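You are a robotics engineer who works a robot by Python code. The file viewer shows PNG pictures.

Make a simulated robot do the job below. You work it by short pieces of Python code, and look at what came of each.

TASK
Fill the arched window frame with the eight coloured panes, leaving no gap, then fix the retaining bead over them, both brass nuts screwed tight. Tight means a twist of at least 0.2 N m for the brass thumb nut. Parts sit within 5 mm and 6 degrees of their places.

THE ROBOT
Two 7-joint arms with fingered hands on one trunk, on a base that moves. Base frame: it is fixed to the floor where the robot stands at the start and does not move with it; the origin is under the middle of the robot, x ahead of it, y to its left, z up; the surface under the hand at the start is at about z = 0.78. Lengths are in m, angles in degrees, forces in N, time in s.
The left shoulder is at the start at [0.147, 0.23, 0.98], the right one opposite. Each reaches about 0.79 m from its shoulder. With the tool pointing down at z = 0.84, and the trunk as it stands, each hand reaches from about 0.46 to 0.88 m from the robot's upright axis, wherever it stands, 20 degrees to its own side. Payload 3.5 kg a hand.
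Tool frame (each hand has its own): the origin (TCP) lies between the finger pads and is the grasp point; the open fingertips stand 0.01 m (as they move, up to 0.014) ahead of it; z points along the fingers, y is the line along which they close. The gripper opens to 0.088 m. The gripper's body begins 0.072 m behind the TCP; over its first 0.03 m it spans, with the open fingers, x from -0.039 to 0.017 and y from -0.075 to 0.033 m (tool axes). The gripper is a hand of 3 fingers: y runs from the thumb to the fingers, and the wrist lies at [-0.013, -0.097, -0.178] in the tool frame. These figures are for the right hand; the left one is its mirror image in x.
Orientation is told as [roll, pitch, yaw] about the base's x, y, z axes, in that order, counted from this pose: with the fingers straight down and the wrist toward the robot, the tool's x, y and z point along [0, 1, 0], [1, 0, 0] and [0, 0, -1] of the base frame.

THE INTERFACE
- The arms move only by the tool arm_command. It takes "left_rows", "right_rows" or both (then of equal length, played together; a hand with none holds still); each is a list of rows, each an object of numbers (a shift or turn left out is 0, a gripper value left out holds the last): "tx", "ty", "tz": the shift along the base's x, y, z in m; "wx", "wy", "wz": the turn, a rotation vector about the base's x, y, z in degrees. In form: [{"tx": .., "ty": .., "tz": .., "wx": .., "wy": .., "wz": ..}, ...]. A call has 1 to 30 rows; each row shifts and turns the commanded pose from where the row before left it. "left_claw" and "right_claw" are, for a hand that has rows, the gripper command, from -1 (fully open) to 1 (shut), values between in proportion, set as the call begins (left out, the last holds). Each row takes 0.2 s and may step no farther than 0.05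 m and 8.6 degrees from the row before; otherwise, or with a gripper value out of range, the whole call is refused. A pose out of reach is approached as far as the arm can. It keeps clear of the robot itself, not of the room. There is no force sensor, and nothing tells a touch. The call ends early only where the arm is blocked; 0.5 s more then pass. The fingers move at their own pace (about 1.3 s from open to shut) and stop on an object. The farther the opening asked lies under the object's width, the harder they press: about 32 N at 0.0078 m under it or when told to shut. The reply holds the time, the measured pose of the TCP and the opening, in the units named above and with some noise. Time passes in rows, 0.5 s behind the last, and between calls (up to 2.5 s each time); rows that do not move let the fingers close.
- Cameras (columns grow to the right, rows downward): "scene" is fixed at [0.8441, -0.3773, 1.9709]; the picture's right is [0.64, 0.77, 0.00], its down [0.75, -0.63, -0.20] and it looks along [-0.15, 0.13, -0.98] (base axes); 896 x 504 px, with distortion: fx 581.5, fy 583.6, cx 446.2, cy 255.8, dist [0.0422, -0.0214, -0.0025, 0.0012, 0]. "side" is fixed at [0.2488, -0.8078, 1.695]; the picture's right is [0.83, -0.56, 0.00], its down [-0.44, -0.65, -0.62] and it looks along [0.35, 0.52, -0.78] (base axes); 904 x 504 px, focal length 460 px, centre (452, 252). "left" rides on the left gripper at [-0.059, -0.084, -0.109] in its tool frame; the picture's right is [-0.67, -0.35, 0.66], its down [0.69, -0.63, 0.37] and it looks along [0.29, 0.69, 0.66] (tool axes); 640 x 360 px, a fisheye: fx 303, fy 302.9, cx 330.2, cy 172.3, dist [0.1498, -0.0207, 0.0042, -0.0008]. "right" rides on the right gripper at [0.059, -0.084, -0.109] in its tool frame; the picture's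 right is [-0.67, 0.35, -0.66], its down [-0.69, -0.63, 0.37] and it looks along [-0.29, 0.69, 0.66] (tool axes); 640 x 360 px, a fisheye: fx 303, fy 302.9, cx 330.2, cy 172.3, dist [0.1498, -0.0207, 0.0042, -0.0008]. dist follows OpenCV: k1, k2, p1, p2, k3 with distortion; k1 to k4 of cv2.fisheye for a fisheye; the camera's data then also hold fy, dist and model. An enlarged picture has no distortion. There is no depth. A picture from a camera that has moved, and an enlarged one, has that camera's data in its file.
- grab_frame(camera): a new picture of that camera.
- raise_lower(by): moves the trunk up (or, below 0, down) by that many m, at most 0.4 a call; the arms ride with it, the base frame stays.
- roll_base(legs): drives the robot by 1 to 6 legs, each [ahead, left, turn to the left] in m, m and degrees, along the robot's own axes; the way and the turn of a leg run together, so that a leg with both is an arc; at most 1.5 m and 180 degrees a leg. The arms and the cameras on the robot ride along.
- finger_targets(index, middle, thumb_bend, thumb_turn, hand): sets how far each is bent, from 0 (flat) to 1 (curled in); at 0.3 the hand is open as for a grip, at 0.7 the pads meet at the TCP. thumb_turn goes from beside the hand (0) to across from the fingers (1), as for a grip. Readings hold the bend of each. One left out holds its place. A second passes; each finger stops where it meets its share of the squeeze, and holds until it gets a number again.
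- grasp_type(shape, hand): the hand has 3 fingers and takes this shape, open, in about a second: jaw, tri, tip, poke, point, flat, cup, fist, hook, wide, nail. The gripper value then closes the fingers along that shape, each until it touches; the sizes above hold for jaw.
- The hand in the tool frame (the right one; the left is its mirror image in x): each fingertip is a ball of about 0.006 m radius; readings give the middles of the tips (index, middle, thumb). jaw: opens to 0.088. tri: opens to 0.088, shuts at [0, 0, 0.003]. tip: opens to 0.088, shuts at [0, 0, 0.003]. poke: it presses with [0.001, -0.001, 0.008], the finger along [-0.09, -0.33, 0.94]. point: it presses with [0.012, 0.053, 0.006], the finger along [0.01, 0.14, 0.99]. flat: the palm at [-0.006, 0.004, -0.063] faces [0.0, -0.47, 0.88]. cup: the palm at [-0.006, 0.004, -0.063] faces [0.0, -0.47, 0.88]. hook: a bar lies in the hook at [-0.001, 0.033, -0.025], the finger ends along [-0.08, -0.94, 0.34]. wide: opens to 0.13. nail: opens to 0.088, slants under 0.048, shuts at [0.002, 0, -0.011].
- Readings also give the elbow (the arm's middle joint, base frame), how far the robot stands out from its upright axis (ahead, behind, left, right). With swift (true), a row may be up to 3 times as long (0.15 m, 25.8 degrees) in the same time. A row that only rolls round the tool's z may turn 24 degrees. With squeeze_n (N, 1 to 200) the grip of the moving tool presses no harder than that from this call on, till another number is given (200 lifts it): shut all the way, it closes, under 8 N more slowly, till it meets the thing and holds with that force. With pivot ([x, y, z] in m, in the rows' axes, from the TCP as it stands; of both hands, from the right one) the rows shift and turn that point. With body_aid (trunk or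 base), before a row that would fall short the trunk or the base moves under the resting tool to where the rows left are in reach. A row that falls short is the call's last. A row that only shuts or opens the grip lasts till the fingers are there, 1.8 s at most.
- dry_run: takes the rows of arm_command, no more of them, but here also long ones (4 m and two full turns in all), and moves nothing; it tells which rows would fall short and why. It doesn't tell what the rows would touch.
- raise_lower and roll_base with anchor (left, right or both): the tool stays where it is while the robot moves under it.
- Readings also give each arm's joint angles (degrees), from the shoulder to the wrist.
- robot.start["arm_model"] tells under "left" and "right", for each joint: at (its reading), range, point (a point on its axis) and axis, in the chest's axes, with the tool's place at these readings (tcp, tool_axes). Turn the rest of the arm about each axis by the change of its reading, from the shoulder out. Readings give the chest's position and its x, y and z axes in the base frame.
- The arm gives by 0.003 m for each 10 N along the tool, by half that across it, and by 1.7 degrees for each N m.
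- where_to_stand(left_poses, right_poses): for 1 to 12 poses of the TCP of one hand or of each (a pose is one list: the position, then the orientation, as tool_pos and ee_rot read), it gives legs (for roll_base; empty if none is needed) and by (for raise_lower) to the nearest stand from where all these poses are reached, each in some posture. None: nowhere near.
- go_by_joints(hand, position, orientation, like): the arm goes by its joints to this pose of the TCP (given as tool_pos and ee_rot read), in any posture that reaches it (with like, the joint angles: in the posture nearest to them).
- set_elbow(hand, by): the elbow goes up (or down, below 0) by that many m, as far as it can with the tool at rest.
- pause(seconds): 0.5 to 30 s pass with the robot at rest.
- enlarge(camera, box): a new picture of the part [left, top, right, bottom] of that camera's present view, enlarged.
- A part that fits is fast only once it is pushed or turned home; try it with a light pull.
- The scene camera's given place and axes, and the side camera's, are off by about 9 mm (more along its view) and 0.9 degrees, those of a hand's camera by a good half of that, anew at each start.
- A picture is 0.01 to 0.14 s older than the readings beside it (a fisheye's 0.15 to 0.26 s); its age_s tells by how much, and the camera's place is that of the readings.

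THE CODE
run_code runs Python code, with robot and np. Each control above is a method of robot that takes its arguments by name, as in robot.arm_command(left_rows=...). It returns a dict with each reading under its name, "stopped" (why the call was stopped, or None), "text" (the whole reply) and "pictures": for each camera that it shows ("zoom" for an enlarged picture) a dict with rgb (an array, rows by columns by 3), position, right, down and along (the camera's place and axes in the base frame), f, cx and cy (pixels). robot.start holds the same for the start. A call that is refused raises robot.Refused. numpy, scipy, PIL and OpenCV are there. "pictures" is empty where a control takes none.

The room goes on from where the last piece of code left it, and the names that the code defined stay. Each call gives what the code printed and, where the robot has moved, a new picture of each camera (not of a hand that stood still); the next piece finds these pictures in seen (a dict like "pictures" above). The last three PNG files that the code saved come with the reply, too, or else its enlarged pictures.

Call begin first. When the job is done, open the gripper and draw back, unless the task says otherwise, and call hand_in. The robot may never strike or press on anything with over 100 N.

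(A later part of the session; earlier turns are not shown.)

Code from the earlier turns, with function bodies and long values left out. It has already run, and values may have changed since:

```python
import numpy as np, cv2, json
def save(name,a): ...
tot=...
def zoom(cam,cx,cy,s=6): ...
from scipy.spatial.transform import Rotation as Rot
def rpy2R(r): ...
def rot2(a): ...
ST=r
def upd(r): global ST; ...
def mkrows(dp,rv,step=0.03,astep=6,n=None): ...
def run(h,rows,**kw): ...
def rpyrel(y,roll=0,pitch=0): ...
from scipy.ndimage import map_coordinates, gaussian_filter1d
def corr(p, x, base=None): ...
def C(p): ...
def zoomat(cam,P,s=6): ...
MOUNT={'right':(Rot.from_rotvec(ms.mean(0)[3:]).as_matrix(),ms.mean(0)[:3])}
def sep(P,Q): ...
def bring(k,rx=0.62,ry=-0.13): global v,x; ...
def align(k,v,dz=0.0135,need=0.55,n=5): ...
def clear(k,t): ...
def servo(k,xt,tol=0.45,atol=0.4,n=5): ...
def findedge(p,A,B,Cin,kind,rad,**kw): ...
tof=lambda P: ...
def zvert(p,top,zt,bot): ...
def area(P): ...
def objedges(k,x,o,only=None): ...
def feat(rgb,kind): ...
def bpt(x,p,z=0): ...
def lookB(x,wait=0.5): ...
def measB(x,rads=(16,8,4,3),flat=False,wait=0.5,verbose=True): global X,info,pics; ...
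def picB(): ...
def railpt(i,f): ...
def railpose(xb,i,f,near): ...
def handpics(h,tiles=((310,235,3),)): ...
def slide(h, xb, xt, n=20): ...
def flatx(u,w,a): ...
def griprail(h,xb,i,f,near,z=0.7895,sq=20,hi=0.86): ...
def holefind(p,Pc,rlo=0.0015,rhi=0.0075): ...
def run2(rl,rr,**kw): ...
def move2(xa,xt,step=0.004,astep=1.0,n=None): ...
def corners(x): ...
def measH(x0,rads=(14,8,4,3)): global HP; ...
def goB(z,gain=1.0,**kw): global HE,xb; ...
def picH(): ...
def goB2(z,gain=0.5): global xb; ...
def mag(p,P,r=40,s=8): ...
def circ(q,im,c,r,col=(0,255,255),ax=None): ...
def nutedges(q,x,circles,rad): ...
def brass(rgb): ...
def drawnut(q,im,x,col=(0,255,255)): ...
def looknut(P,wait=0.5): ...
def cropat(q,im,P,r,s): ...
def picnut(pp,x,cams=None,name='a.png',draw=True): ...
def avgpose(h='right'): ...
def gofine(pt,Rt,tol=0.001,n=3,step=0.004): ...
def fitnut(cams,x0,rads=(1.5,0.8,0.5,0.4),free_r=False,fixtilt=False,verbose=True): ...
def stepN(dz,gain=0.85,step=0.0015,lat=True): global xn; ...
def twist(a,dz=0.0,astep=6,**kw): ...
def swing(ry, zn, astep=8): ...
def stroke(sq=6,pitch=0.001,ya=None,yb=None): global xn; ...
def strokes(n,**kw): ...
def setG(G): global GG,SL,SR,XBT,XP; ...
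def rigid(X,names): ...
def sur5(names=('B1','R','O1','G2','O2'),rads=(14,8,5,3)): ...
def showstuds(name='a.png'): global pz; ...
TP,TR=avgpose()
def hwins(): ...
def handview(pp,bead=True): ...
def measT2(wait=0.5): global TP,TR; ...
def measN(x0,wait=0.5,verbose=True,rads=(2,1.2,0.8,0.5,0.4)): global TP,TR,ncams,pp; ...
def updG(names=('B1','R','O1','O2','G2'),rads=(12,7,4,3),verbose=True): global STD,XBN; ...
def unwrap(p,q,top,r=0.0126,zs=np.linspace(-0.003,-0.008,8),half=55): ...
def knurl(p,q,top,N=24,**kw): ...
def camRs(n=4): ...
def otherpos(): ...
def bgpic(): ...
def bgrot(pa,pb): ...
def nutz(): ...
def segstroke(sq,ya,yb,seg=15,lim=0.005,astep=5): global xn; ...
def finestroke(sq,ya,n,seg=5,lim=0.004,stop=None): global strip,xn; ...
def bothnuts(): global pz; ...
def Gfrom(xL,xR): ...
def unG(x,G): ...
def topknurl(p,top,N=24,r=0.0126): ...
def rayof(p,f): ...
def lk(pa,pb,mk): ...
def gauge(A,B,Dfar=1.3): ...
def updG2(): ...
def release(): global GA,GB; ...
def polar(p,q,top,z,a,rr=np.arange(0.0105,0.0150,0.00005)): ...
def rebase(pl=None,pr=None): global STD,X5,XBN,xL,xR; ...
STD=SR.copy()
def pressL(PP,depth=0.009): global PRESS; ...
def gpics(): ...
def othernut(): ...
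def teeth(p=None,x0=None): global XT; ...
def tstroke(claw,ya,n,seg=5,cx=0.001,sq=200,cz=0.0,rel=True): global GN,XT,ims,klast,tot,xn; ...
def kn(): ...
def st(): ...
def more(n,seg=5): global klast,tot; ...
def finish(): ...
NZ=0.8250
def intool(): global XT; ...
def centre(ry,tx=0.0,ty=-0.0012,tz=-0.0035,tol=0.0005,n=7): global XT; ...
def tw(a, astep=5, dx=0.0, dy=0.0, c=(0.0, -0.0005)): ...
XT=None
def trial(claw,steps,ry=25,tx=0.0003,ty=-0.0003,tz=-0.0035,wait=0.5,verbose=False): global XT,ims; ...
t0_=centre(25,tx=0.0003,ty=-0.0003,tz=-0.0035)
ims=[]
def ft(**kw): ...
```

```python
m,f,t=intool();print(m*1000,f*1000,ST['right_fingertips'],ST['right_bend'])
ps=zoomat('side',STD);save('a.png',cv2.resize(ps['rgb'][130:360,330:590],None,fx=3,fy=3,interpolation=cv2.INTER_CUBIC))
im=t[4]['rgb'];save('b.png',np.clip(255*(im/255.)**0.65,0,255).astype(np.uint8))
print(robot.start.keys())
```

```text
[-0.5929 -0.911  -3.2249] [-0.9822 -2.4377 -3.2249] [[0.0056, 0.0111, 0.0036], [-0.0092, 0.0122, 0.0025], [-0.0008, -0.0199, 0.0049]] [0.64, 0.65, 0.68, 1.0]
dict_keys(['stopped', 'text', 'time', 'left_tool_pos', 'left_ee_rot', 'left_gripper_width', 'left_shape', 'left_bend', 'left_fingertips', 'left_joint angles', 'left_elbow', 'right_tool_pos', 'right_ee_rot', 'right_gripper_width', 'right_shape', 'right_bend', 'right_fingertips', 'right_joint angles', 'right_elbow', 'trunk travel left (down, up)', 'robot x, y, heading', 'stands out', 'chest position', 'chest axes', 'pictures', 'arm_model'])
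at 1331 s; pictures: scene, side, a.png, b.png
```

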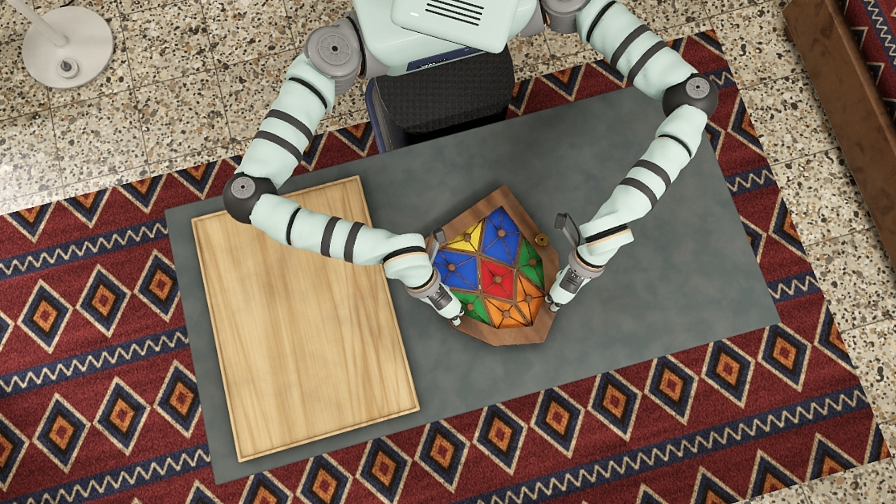

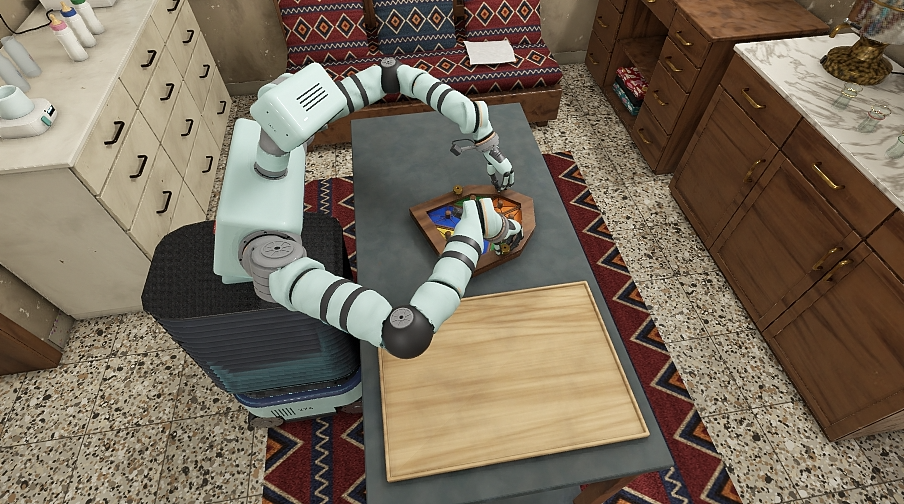

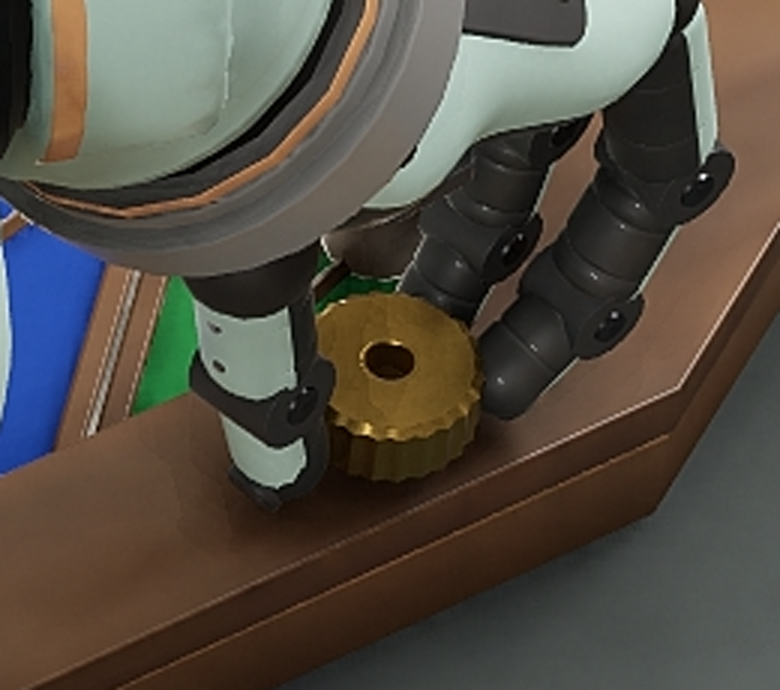

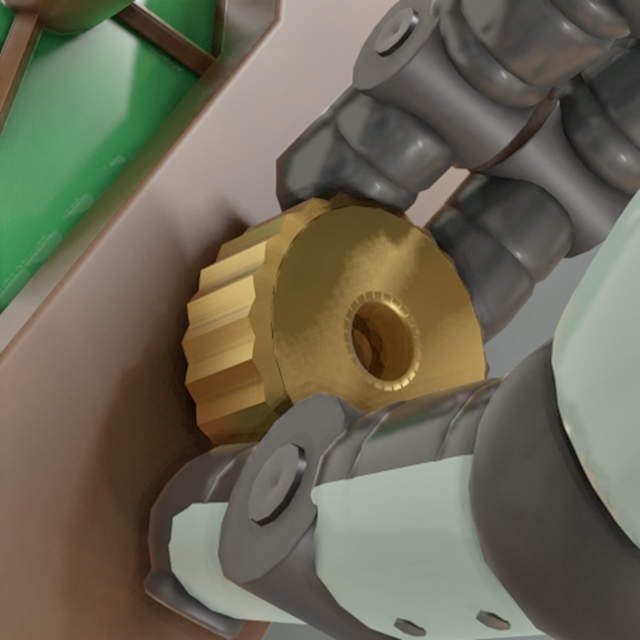

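```python
def steps_(steps,wait=0.5):
    global tot,kl
    for a,dx in steps:
        tw(a,6,dx=dx);upd(robot.pause(seconds=wait));k=kn();tot+=(k[0]-kl[0]+11)%15-11;kl=k
        m=k[3];cam=MOUNT['right'][1]*1000;m2=cam+(m-cam)*(-3.5-cam[2])/(m[2]-cam[2])
        print('  step',a,dx,'nut',tot,k[:3],np.round(m2[:2],1),*st(),ST['right_bend'])
        if abs(m2[0])>4.5: print('sliding');break
def end_(D=1.15):
    global XT
    A=gpics();run('right',[dict(tx=0)]*2,right_claw=0.12);upd(robot.pause(seconds=0.5));B=gpics();g=gauge(A,B,D)
    XT=None;m,f,t=intool();ims.append(cv2.resize(t[4]['rgb'][60:580,40:560],(280,280),interpolation=cv2.INTER_AREA))
    print('gauge',g,'torque %.2f'%(-g[0][2]/1.7),'teeth before/after',t0_[:2],t[:2],'other nut',othernut())
    im=np.hstack(ims);W=280*5
    im=np.pad(im,((0,0),(0,-im.shape[1]%W),(0,0)));save('a.png',np.vstack([im[:,i:i+W] for i in range(0,im.shape[1],W)]));return g
tot=0;kl=t[:4];ims=[]
steps_([(-9,-0.001),(-8,-0.001),(-8,-0.0005)])
save('a.png',np.hstack(ims))
```

```text
step -9 -0.001 nut 0.25 (1.5, 0.25, 0.075) [-0.5 -2.1] [[6, 12, 3], [-9, 12, 2], [-2, -21, 6]] 0.0172 [0.65, 0.65, 0.68, 1.0]
  step -8 -0.001 nut -0.25 (1.0, 0.0, 0.08) [-0.7 -2.3] [[6, 12, 3], [-8, 12, 3], [-4, -20, 4]] 0.0178 [0.65, 0.65, 0.68, 1.0]
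  step -8 -0.0005 nut 0.5 (1.75, 1.25, 0.08) [ 2.6 -1.8] [[8, 12, 4], [-9, 13, 3], [-2, -20, 4]] 0.0183 [0.63, 0.65, 0.68, 1.0]
at 1334 s; pictures: scene, right, side, a.png
```

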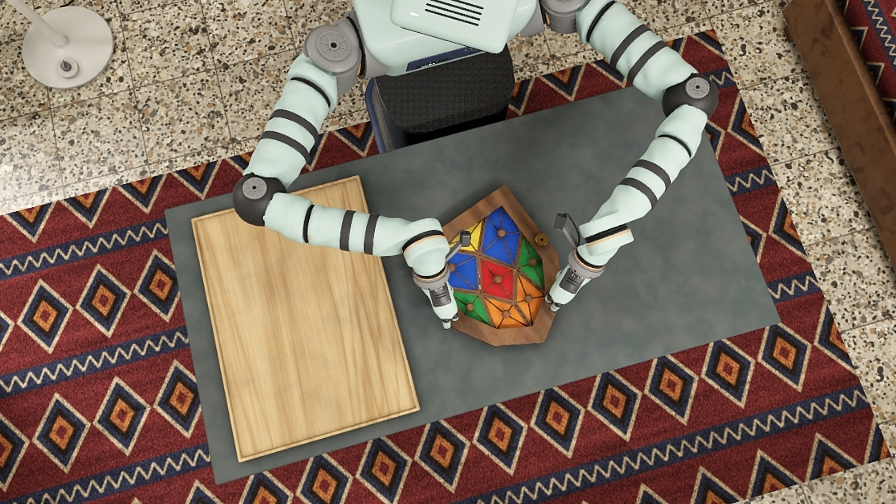

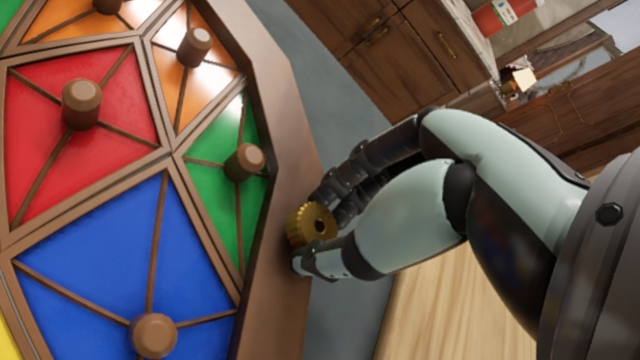

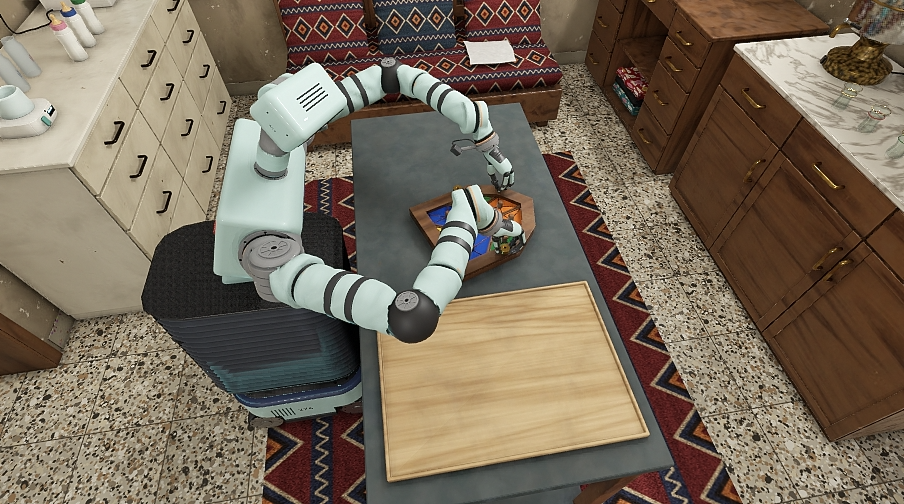

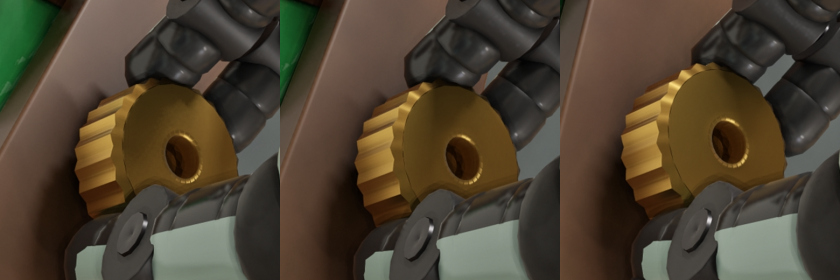

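```python
end_()
def ftgrip(ry=25,seq=((0.60,0.59),(0.62,0.61),(0.64,0.635)),tx=0.0003,ty=-0.0008,tz=-0.0037):
    global t0_,ims,tot,kl
    t0_=centre(ry,tx=tx,ty=ty,tz=tz);ims=[]
    for a,b in seq: upd(robot.finger_targets(hand='right',index=a,middle=a,thumb_bend=b))
    upd(robot.pause(seconds=0.5));kl=kn();tot=0;print('closed',kl,*st(),ST['right_bend'])
ftgrip()
steps_([(-9,-0.001),(-8,-0.001)])
end_()
```

```text
gauge (array([ 0.021, -0.061, -0.048]), array([0.9 , 0.26, 0.08]), 156, 71, 0.007) torque 0.03 teeth before/after (1.0, 0.25) (2.0, 1.75) other nut [-0.  0.]
  nut in tool [ 1.1  0.6 -2.9] by frame [ 0.6 -0.9 -2.9] (1.5, 0.5, 0.086)
  nut in tool [ 0.8 -0.1 -3.6] by frame [ 0.3 -1.5 -3.6] (1.5, 0.75, 0.083)
  nut in tool [-0.3 -0.7 -4.1] by frame [-0.8 -2.  -4.1] (1.75, 0.75, 0.081)
  nut in tool [ 0.3 -0.6 -3.9] by frame [-0.2 -2.  -3.9] (1.75, 0.75, 0.08)
closed (1.75, 1.25, 0.081, array([-2.1,  2.8, -1.3])) [[4, 14, 3], [-10, 13, 4], [-3, -17, 3]] 0.017 [0.63, 0.63, 0.66, 1.0]
  step -9 -0.001 nut 0.5 (2.25, 1.25, 0.073) [-0.4  1.4] [[5, 14, 2], [-10, 14, 4], [0, -18, 4]] 0.0177 [0.62, 0.63, 0.66, 1.0]
  step -8 -0.001 nut -0.25 (1.5, 1.75, 0.079) [1.1 1.3] [[4, 15, 3], [-9, 13, 3], [0, -17, 2]] 0.0171 [0.62, 0.64, 0.6, 1.0]
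gauge (array([0.014, 0.024, 0.04 ]), array([-0.21,  0.62, -0.23]), 182, 100, 0.009) torque -0.02 teeth before/after (1.75, 0.75) (1.5, 1.75) other nut [-0. -0.]
at 1350 s; pictures: scene, right, side, a.png
```

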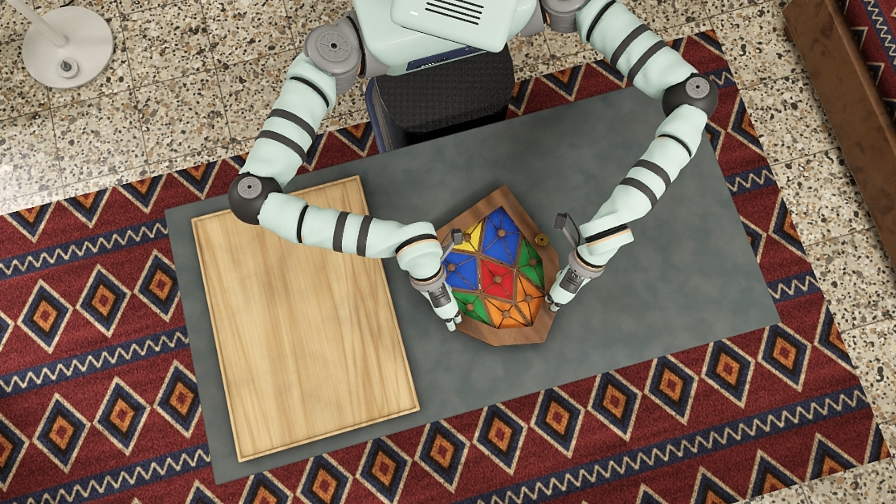

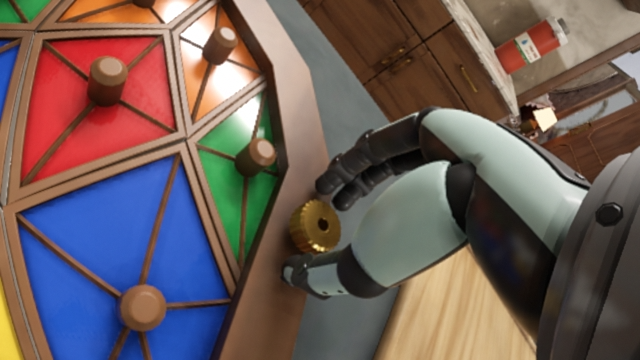

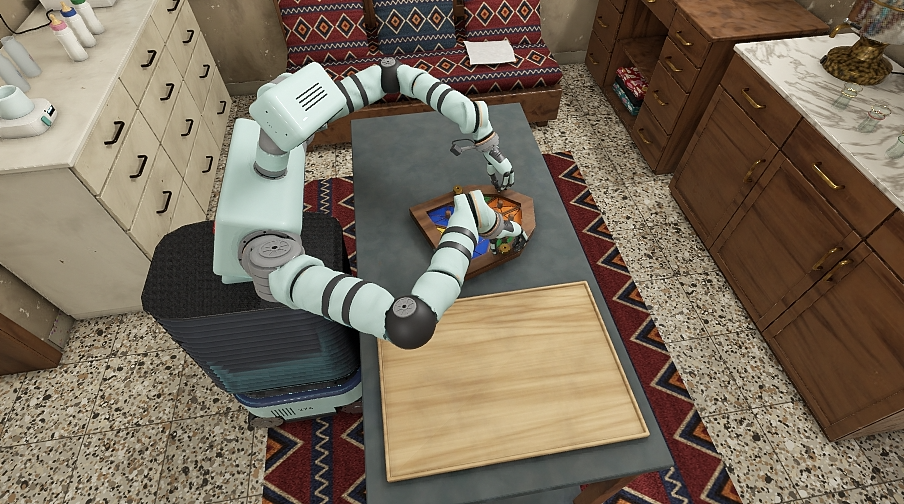

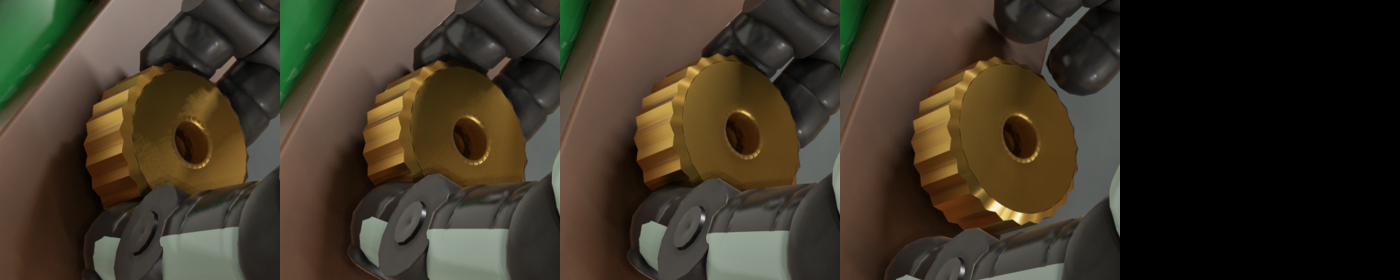

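```python
t0_=centre(15,tx=0.0,ty=-0.0003,tz=-0.0015)
run('right',[dict(tx=0)]*4,right_claw=1,squeeze_n=6);upd(robot.pause(seconds=0.5));A=gpics();print(*st())
zc=0
for dz in (-0.002,-0.002,-0.002):
    run('right',mkrows([0,0,dz],[0,0,0],0.001));zc+=dz;upd(robot.pause(seconds=0.5));B=gpics();g=gauge(A,B,1.15);print('asked',zc*1000,'moved',g[1],*st())
    if g[1][2]>3.0:break
upd(robot.pause(seconds=2));B2=gpics();print('creep in 2 s',gauge(B,B2,1.15)[:2])
run('right',[dict(tx=0)]*2,right_claw=0.12);upd(robot.pause(seconds=0.5));B3=gpics();print('on release',gauge(B2,B3,1.15)[:2])
XT=None;m,f,t=intool();print(m*1000,t[:3]);save('a.png',t[4]['rgb'][::2,::2])
```

```text
nut in tool [ 0.4  0.3 -3. ] by frame [-0.1 -1.5 -3. ] (2.0, 1.75, 0.086)
  nut in tool [-0.8 -0.6 -1.6] by frame [-1.2 -2.4 -1.6] (1.5, 2.5, 0.085)
  nut in tool [ 0.3  0.7 -2.4] by frame [-0.2 -1.1 -2.4] (1.75, 1.5, 0.084)
  nut in tool [-0.2  0.1 -1.1] by frame [-0.6 -1.7 -1.1] (1.75, 1.0, 0.085)
[[8, 11, 4], [-8, 13, 3], [1, -19, 1]] 0.0162
asked -2.0 moved [-0.02  0.47  0.63] [[8, 11, 4], [-8, 13, 3], [1, -19, 1]] 0.0158
asked -4.0 moved [0.23 0.66 2.08] [[8, 10, 4], [-7, 12, 2], [1, -19, 1]] 0.0169
asked -6.0 moved [0.27 0.46 4.03] [[7, 12, 4], [-7, 13, 3], [1, -20, 2]] 0.0174
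creep in 2 s (array([ 0.006, -0.004, -0.015]), array([ 0.12, -0.11,  0.2 ]))
on release (array([-0.056, -0.007, -0.012]), array([-0.9 ,  0.18,  2.12]))
[ 0.1889 -0.8683 -7.5321] (2.0, 1.75, 0.086)
at 1365 s; pictures: scene, right, side, a.png
```

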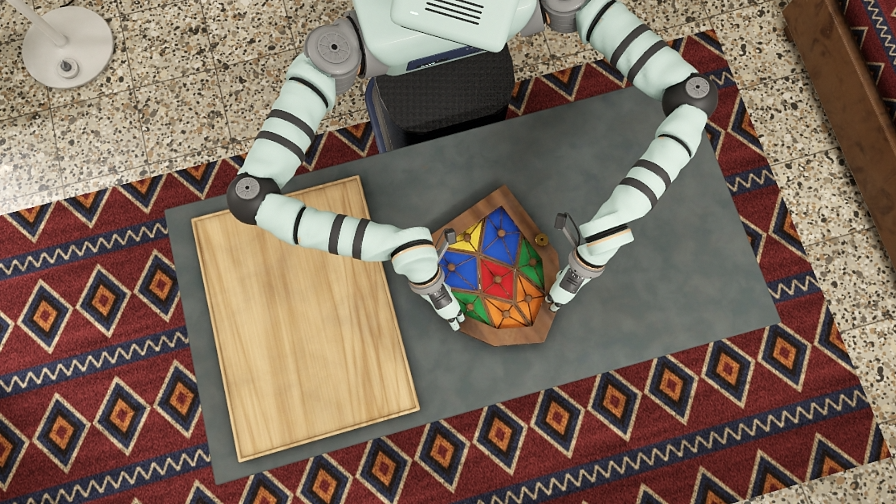

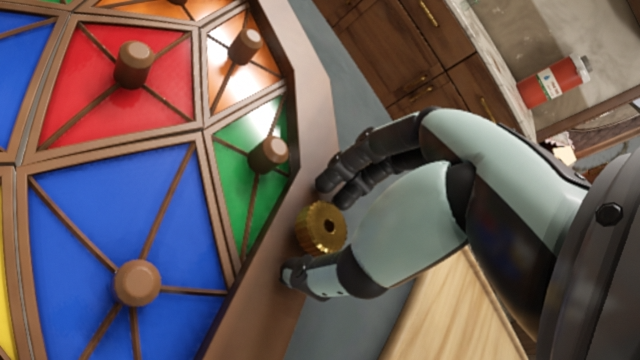

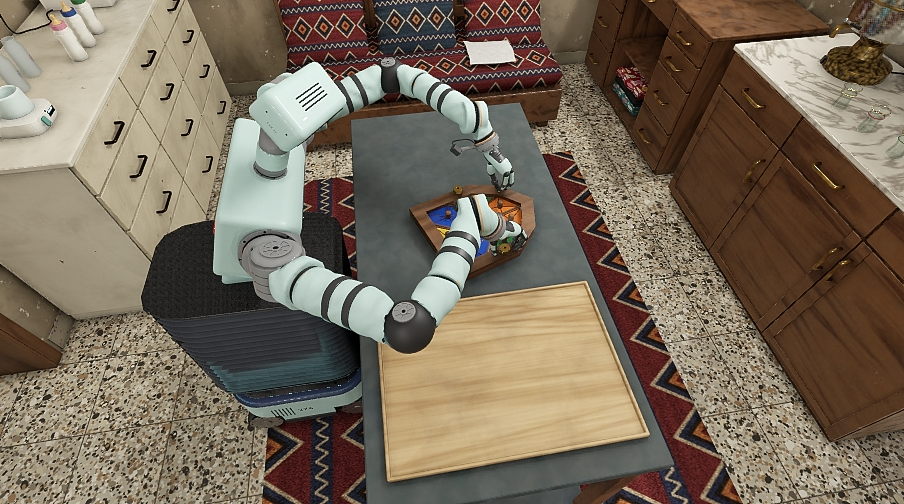

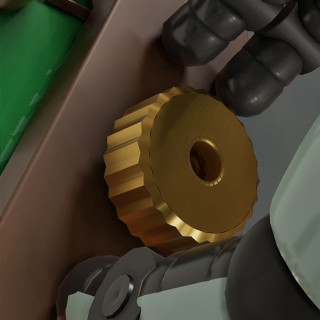

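```python
def fgrip(sq,ry=30,tx=0.0,ty=-0.0003,tz=-0.0037,claw=1):
    global t0_,ims,tot,kl
    t0_=centre(ry,tx=tx,ty=ty,tz=tz,tol=0.0004);ims=[]
    run('right',[dict(tx=0)]*4,right_claw=claw,squeeze_n=sq);upd(robot.pause(seconds=0.5));kl=kn();tot=0
    m=kl[3];cam=MOUNT['right'][1]*1000;m2=cam+(m-cam)*(-3.5-cam[2])/(m[2]-cam[2]);print('closed',kl[:3],np.round(m2[:2],1),*st())
    return m2[0]
def fsteps(n,a=-7,cx0=-0.5,gain=0.4,cx=0):
    global tot,kl
    for i in range(n):
        dx=float(np.clip((cx-cx0)*gain,-1.2,1.2))/1000
        tw(a,7,dx=dx);upd(robot.pause(seconds=0.5));k=kn();tot+=(k[0]-kl[0]+11)%15-11;kl=k
        m=k[3];cam=MOUNT['right'][1]*1000;m2=cam+(m-cam)*(-3.5-cam[2])/(m[2]-cam[2]);cx=m2[0]
        print('  step',a,round(dx*1000,1),'nut',tot,k[:3],np.round(m2[:2],1),*st())
        if abs(cx)>5 or ST['right_fingertips'][2][0]>0.005: print('sliding');break
    return cx
run('right',mkrows([0,0,0.004],[0,0,0],0.002));measT2()
cx=fgrip(18)
cx=fsteps(5,cx=cx)
end_()
```

```text
nut in tool [ 0.5  0.3 -3.2] by frame [-0.3 -1.  -3.2] (2.0, 1.0, 0.086)
  nut in tool [ 0.4  0.3 -3.2] by frame [-0.3 -1.  -3.2] (2.0, 1.25, 0.086)
closed (2.25, 2.75, 0.078) [0.7 0.7] [[7, 13, 3], [-7, 13, 3], [-1, -17, 2]] 0.0161
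  step -7 0.5 nut 0.0 (2.25, 1.75, 0.073) [-1.3  0.6] [[7, 12, 3], [-7, 14, 3], [1, -16, 2]] 0.017
  step -7 -0.3 nut 0.0 (2.25, 1.5, 0.071) [-2.1  0.8] [[6, 10, 2], [-8, 14, 3], [-1, -16, 2]] 0.0158
  step -7 -0.6 nut -1.5 (0.75, 1.5, 0.073) [-2.1  0.9] [[9, 11, 3], [-8, 14, 3], [-1, -16, 2]] 0.0153
  step -7 -0.6 nut -0.75 (1.5, 0.25, 0.076) [-2.9  1. ] [[8, 10, 2], [-9, 15, 3], [-2, -16, 2]] 0.0147
  step -7 -1.0 nut -1.5 (0.75, 1.0, 0.076) [-2.1  1.2] [[8, 11, 4], [-8, 14, 3], [-1, -15, 3]] 0.0145
gauge (array([-0.092,  0.066, -0.323]), array([-2.58, -0.17, -0.03]), 164, 71, 0.006) torque 0.19 teeth before/after (2.0, 1.25) (1.0, 0.75) other nut [-0. -0.]
at 1382 s; pictures: scene, right, side, a.png
```

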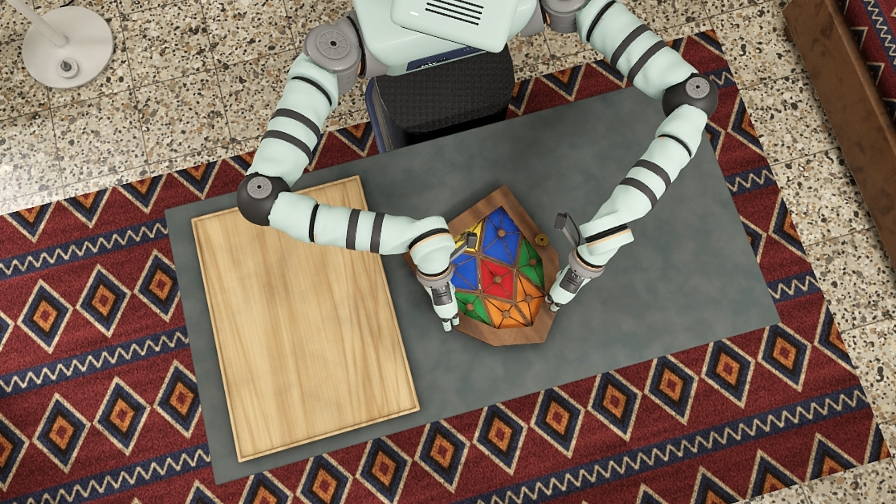

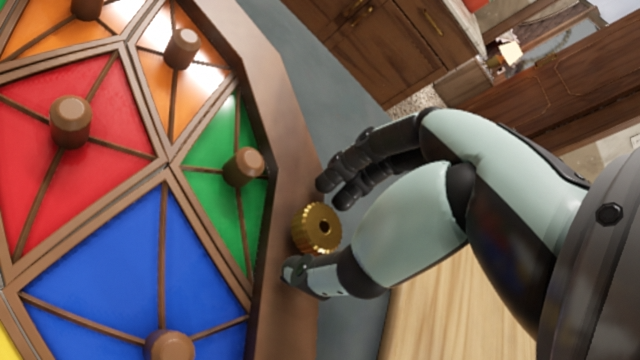

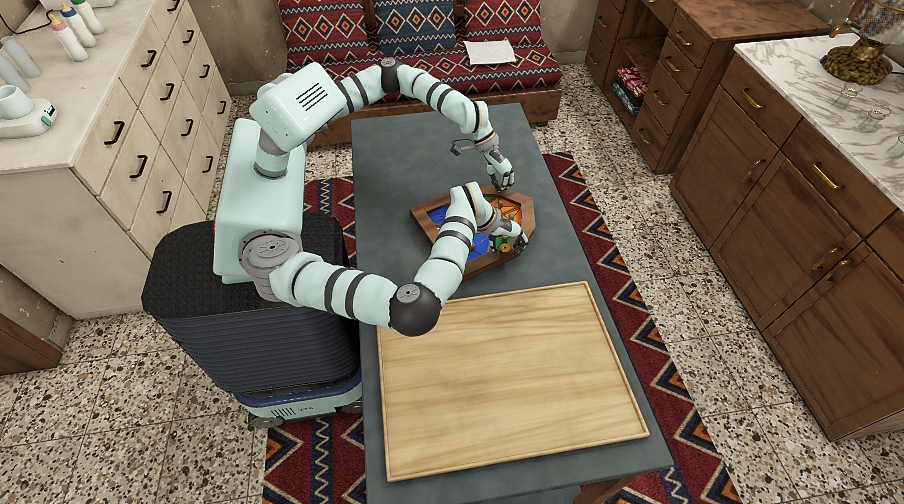

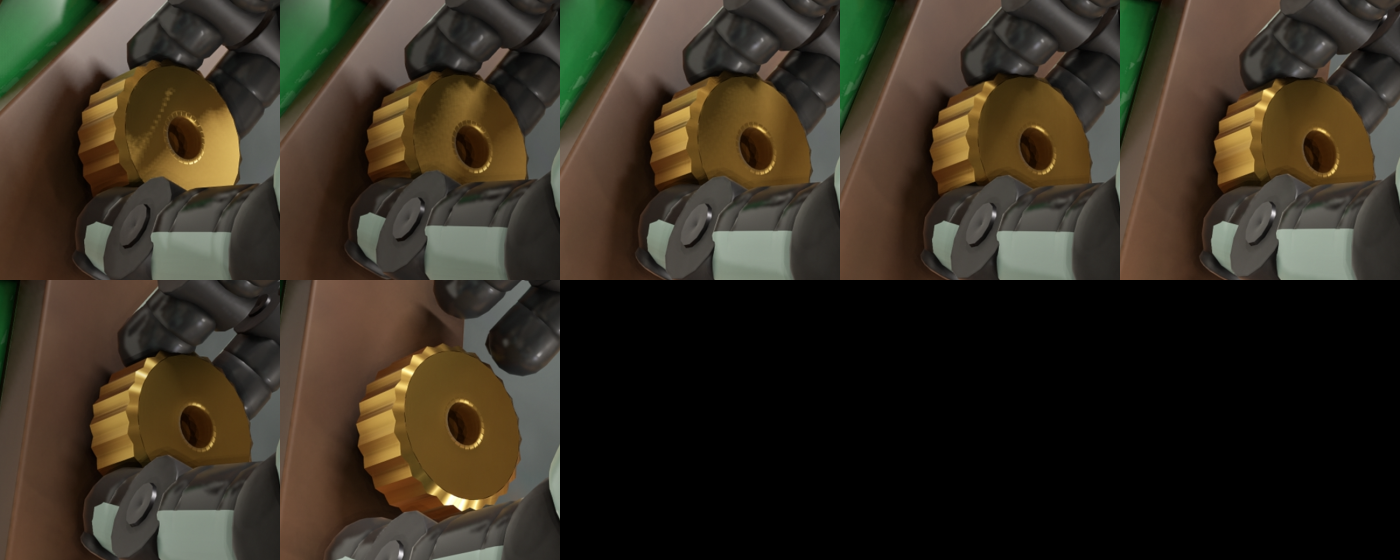

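```python
cx=fgrip(25,tx=0.0002)
if abs(cx)<3: cx=fsteps(6,a=-6,cx=cx,cx0=0.0,gain=0.45)
end_()
```

```text
nut in tool [ 0.8  0.7 -3.5] by frame [ 0.2 -0.6 -3.5] (1.25, 0.25, 0.086)
  nut in tool [-0.  -0.7 -3.3] by frame [-0.7 -2.1 -3.3] (1.5, 0.0, 0.085)
closed (1.25, 0.75, 0.081) [ 0.3 -0.1] [[8, 11, 3], [-10, 11, 3], [-1, -17, 2]] 0.0138
  step -6 0.1 nut -0.25 (1.0, 0.0, 0.085) [-0.5  0. ] [[8, 11, 3], [-10, 11, 3], [-3, -16, 2]] 0.0133
  step -6 -0.2 nut 0.25 (1.5, 0.0, 0.091) [3.5 0.3] [[10, 12, 3], [-8, 9, 1], [-2, -18, 2]] 0.013
  step -6 1.2 nut -0.75 (0.5, 0.75, 0.083) [ 3.6 -0.3] [[9, 10, 2], [-8, 8, 2], [-2, -17, 1]] 0.0125
  step -6 1.2 nut 0.0 (1.25, 0.75, 0.065) [ 1.8 -0.2] [[8, 11, 3], [-7, 11, 3], [5, -17, 2]] 0.0135
  step -6 0.8 nut -1.25 (0.0, 0.0, 0.045) [ 0.1 -2.3] [[7, 11, 4], [-5, 14, 4], [1, -16, 2]] 0.014
  step -6 0.0 nut -10.5 (5.75, 0.0, 0.059) [-1.7 -2.4] [[6, 10, 3], [-8, 15, 4], [-2, -16, 2]] 0.0141
gauge (array([ 0.059,  0.119, -0.351]), array([-0.59, -1.44, -0.03]), 153, 40, 0.007) torque 0.21 teeth before/after (1.5, 0.0) (12.75, 12.5) other nut [0.1 0.4]
at 1397 s; pictures: scene, right, side, a.png
```

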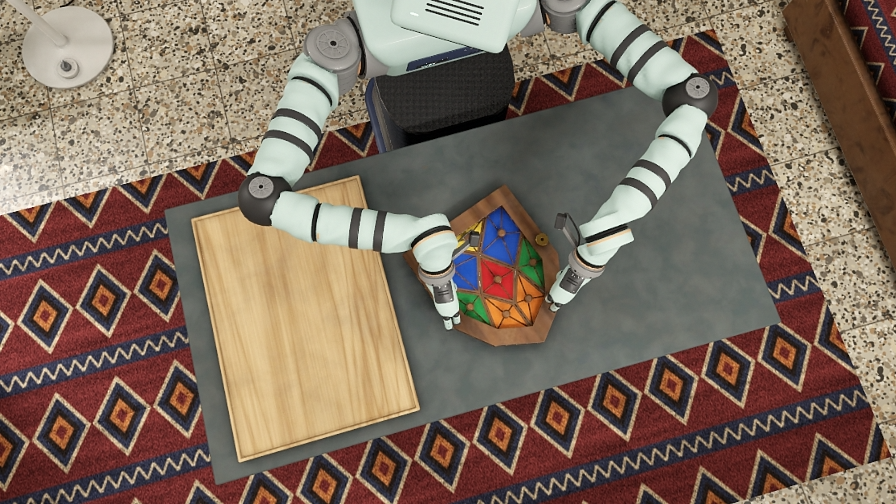

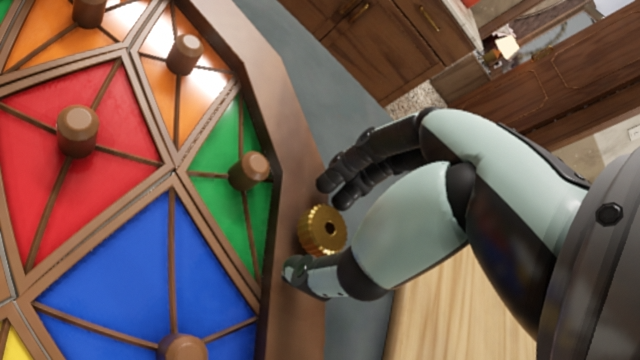

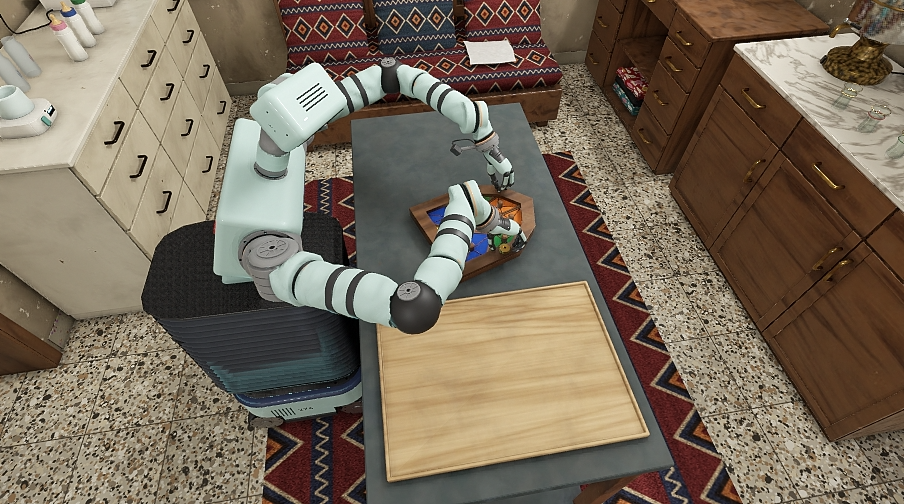

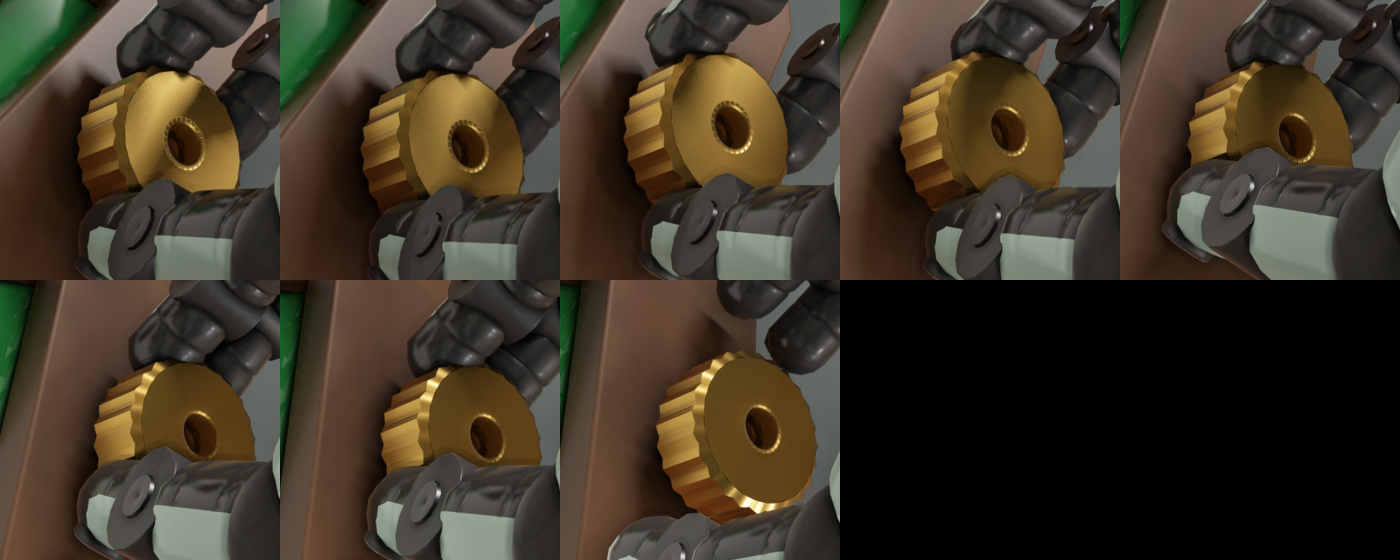

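```python
# how the frame lies now, from the hand camera and the left nut
run('right',mkrows([0,0,0.022],[0,0,0],0.005));upd(robot.pause(seconds=0.5))
ps=zoomat('side',STD);x,cnt=fitnut([C(ps)],np.r_[STD[:2],NZ,0,0,0],rads=(3,2,1.2,0.8,0.5,0.4),fixtilt=True,verbose=False)
q=C(ps);d=x[:3]-q['position'];P=q['position']+d*(NZ-q['position'][2])/d[2];print('right nut moved',np.round((P-STD)[:2]*1000,2),cnt,'left nut',othernut())
# free-air test of the yaw gauge over vertical moves
A=gpics()
for dz in (0.012,-0.012,0.012,-0.012):
    run('right',mkrows([0,0,dz],[0,0,0],0.003));upd(robot.pause(seconds=0.6));B=gpics()
    print(dz,bgrot(A[0],B[0]));A=B
save('a.png',ps['rgb'][130:360,330:590])
```

```text
right nut moved [0.35 0.01] {('side', 0): (69, 72), ('side', 1): (45, 66)} left nut [0.1 0.4]
0.012 (array([-0.166, -0.462, -0.004]), 170)
-0.012 (array([ 0.161,  0.431, -0.01 ]), 172)
0.012 (array([-0.057, -0.239,  0.018]), 165)
-0.012 (array([ 0.181,  0.442, -0.013]), 169)
at 1406 s; pictures: scene, right, side, a.png
```

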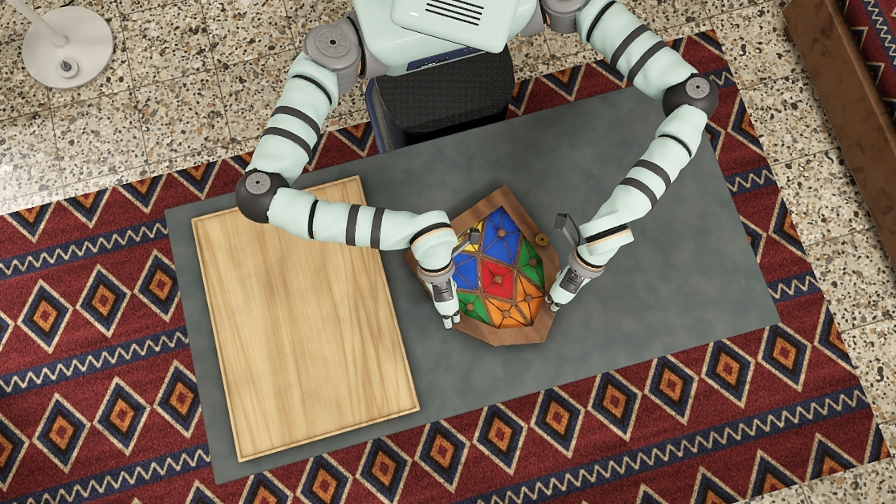

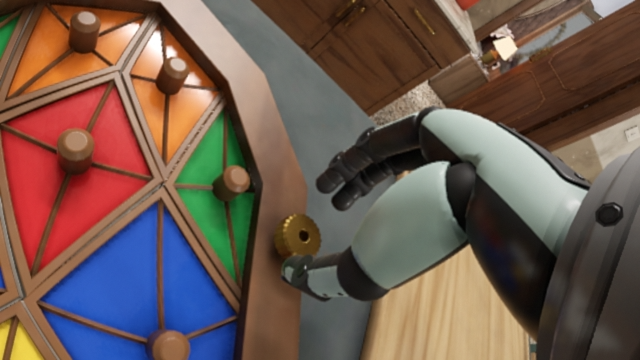

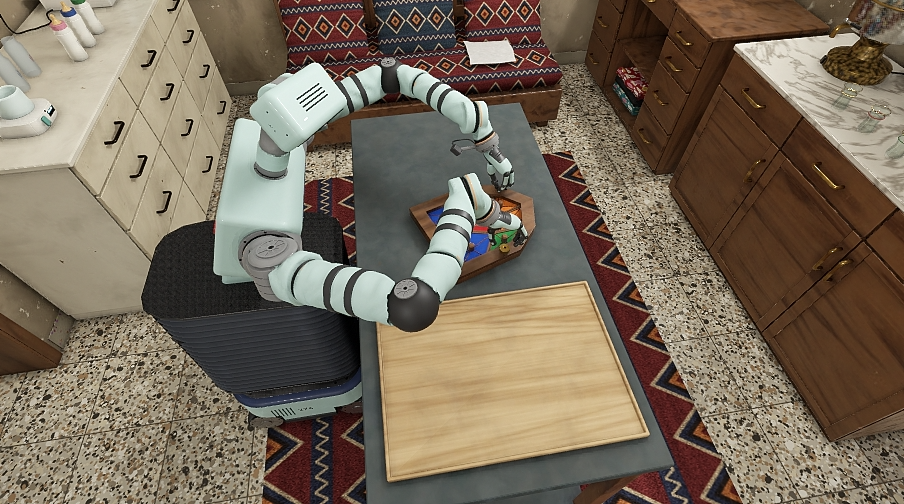

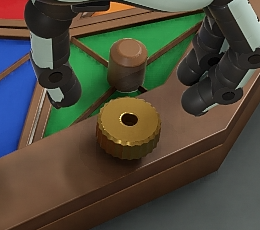

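```python
def fpos(): 
    measT2();return TR.T@(np.r_[STD[:2],NZ]-TP)
def hover(ry,claw=0.9,tx=0.0004,ty=0.0012,tz=0.0125):
    Rg=rpy2R(rpyrel(ry));pt=np.r_[STD[:2],NZ]-Rg@np.array([tx,ty,tz+0.003])
    measT2();run('right',mkrows(pt-TP,Rot.from_matrix(Rg@TR.T).as_rotvec(degrees=True),0.005,8))
    run('right',[dict(tx=0)]*3,right_claw=claw,squeeze_n=200)
    for i in range(6):
        f=fpos();e=f-[tx,ty,tz];print('  nut in tool',np.round(f*1000,1))
        if np.abs(e[:2]).max()<0.0006 and abs(e[2])<0.0012:break
        run('right',mkrows(TR@e*0.8,[0,0,0],0.002))
    print(*st());return f
def teeth2(p=None):
    # teeth phase from the lower zigzag, with the camera placed by the frame view
    ph=[zoom('right',230,190,2),zoom('right',150,200,2),zoom('right',370,275,2)];inf=handview(ph)
    p=zoom('right',305,228,6);q=corr(C(p),inf['V']['right']);top=np.r_[STD[:2],NZ]+TOFF
    az=np.degrees(np.arctan2(*(q['position']-top)[[1,0]]));out=[]
    for z in (-0.001,-0.0105):
        a=az+np.arange(-50,20,0.25);im,rr=polar(p,q,top,z,a,np.arange(0.0105,0.0155,0.00005))
        g=np.minimum(np.linalg.norm(gaussian_filter1d(np.log(im+10),1.5,axis=0,order=1),axis=2),0.1);best=(0,0,0);s_=(a-a.mean())/35
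        for ph_ in np.arange(0,15,0.5):
            tri_=np.abs(((a-ph_)/15)%1-0.5)*2
            for r0 in np.arange(0.0113,0.0140,0.0001):
                for sl in (-0.0006,-0.0003,0,0.0003,0.0006):
                    s=map_coordinates(g,[(r0+0.0006*tri_+sl*s_-rr[0])/0.00005,np.arange(len(a))],order=1).mean()
                    if s>best[0]:best=(round(float(s),3),float(ph_),round(r0*1000,1))
        out.append(best)
    ims.append(cv2.resize(p['rgb'][60:580,40:560],(280,280),interpolation=cv2.INTER_AREA))
    return out
TOFF=np.zeros(3);ims=[]
f=hover(25);print(teeth2())
GIVE=0
def push(dz,step=0.0015):
    global ZC
    run('right',mkrows([0,0,-dz],[0,0,0],step));ZC-=dz;f=fpos();print('  asked %.1f is %.1f gives %.1f mm'%(ZC*1000,f[2]*1000,(f[2]-ZC)*1000),np.round(f[:2]*1000,1),*st(),ST['stopped'])
    return f
ZC=f[2]
push(ZC-0.0075);push(0.004);push(0.004)
print(teeth2());save('a.png',np.hstack(ims))
ps=zoomat('side',STD);save('b.png',cv2.resize(ps['rgb'][130:360,330:590],None,fx=2.5,fy=2.5,interpolation=cv2.INTER_CUBIC))
```

```text
nut in tool [ 1.4  1.  17.3]
  nut in tool [-1.1  1.3 13.2]
  nut in tool [ 0.4  1.4 12.1]
[[8, 8, 3], [-7, 8, 3], [0, -8, 2]] 0.005
[(0.086, 14.5, np.float64(12.5)), (0.097, 13.5, np.float64(12.2))]
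  asked 7.5 is 9.2 gives 1.7 mm [0.  0.9] [[7, 8, 3], [-7, 8, 3], [0, -8, 2]] 0.0042 None
  asked 3.5 is 9.1 gives 5.6 mm [-0.2  0.9] [[7, 8, 3], [-7, 8, 3], [0, -9, 2]] 0.0052 None
  asked -0.5 is 9.2 gives 9.7 mm [-0.7  1. ] [[7, 8, 3], [-7, 8, 3], [-1, -8, 1]] 0.0075 None
[(0.082, 0.0, np.float64(12.5)), (0.097, 14.0, np.float64(12.2))]
at 1417 s; pictures: scene, right, side, a.png, b.png
```

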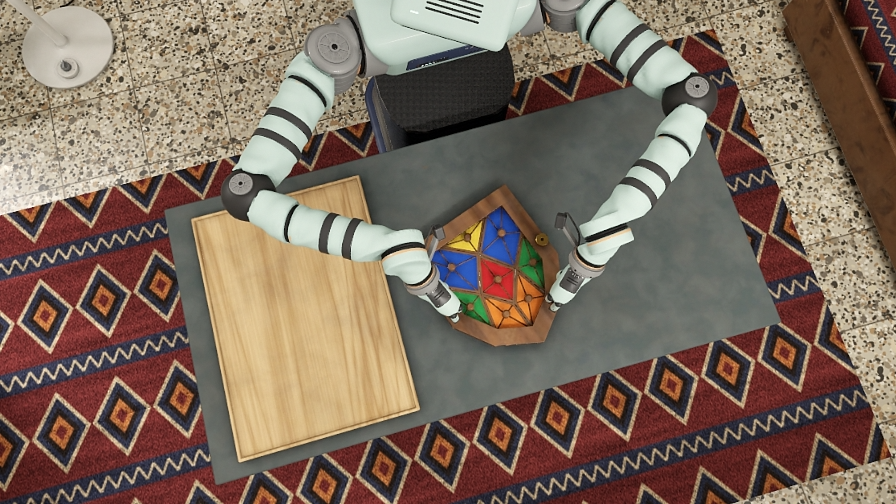

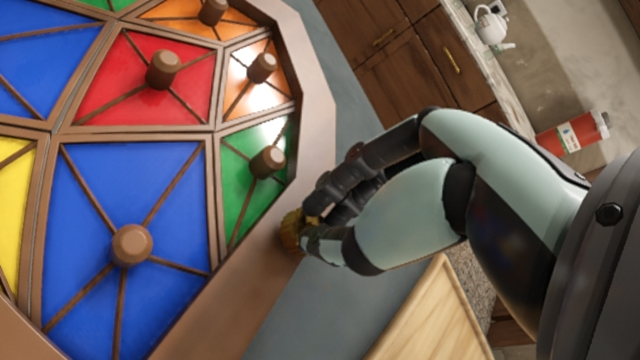

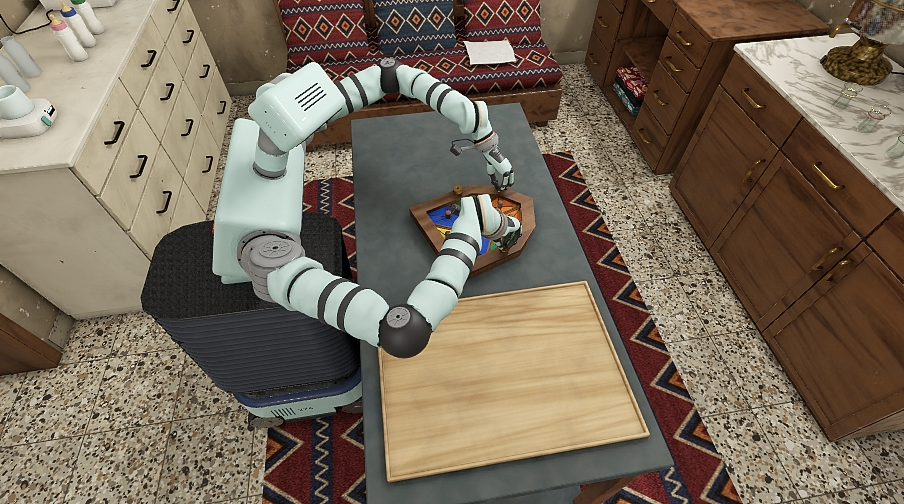

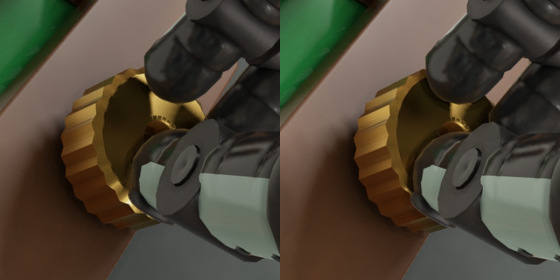

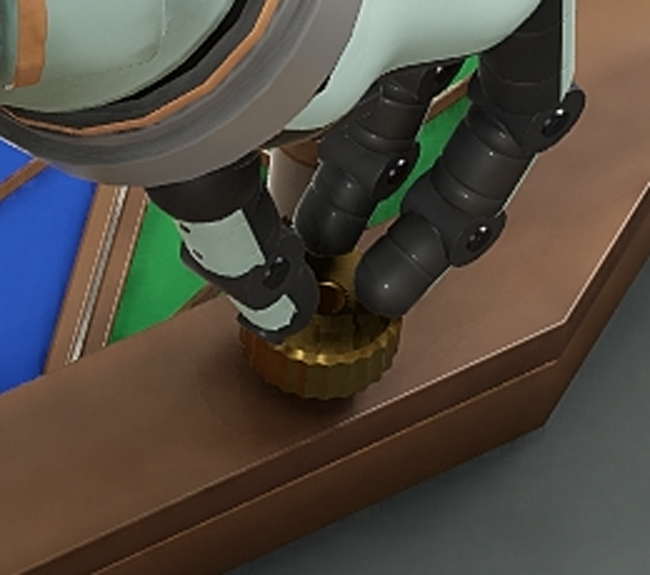

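```python
def ttw(a,astep=6):
    cw=(TR@np.r_[0.0004,0.0012,0])[:2];d=cw-rot2(a)@cw
    run('right',mkrows(np.r_[d,0],[0,0,a],0.01,astep));f=fpos();print('  twist',a,np.round(f*1000,1),teeth2(),*st(),ST['stopped']);return f
ttw(-12);ttw(-12)
A=gpics();up=0
for dz in (0.003,0.003,0.003,0.003):
    run('right',mkrows([0,0,dz],[0,0,0],0.0015));up+=dz;f=fpos();B=gpics();print('up',up*1000,np.round(f*1000,1),gauge(A,B,1.15)[:2],st()[0])
print(teeth2());save('a.png',np.hstack(ims))
```

```text
twist -12 [-0.   1.   9.4] [(0.093, 14.0, np.float64(12.4)), (0.092, 13.5, np.float64(12.1))] [[8, 9, 4], [-8, 8, 3], [-2, -8, 3]] 0.0021 None
  twist -12 [-1.6  0.7  9. ] [(0.074, 13.0, np.float64(12.4)), (0.092, 13.0, np.float64(12.1))] [[7, 8, 3], [-7, 9, 2], [-1, -9, 2]] 0.0061 None
up 3.0 [-1.2  0.7  9.7] (array([-0.06 ,  0.177,  0.069]), array([-0.36,  0.  , -0.73])) [[7, 8, 4], [-8, 8, 4], [-1, -8, 3]]
up 6.0 [-0.7  1.5 10. ] (array([ 0.117,  0.36 , -0.01 ]), array([-0.95, -0.72, -0.96])) [[7, 9, 4], [-7, 8, 4], [0, -8, 3]]
up 9.000000000000002 [ 0.4  1.  10. ] (array([ 0.101,  0.525, -0.088]), array([-1.99, -0.21, -1.01])) [[8, 9, 3], [-7, 9, 4], [0, -8, 3]]
up 12.0 [-0.1  1.1 11.1] (array([ 0.19 ,  0.682, -0.053]), array([-1.51, -0.27, -2.09])) [[7, 8, 3], [-6, 8, 3], [0, -8, 3]]
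[(0.076, 13.0, np.float64(12.4)), (0.092, 13.0, np.float64(12.1))]
at 1426 s; pictures: scene, right, side, a.png
```

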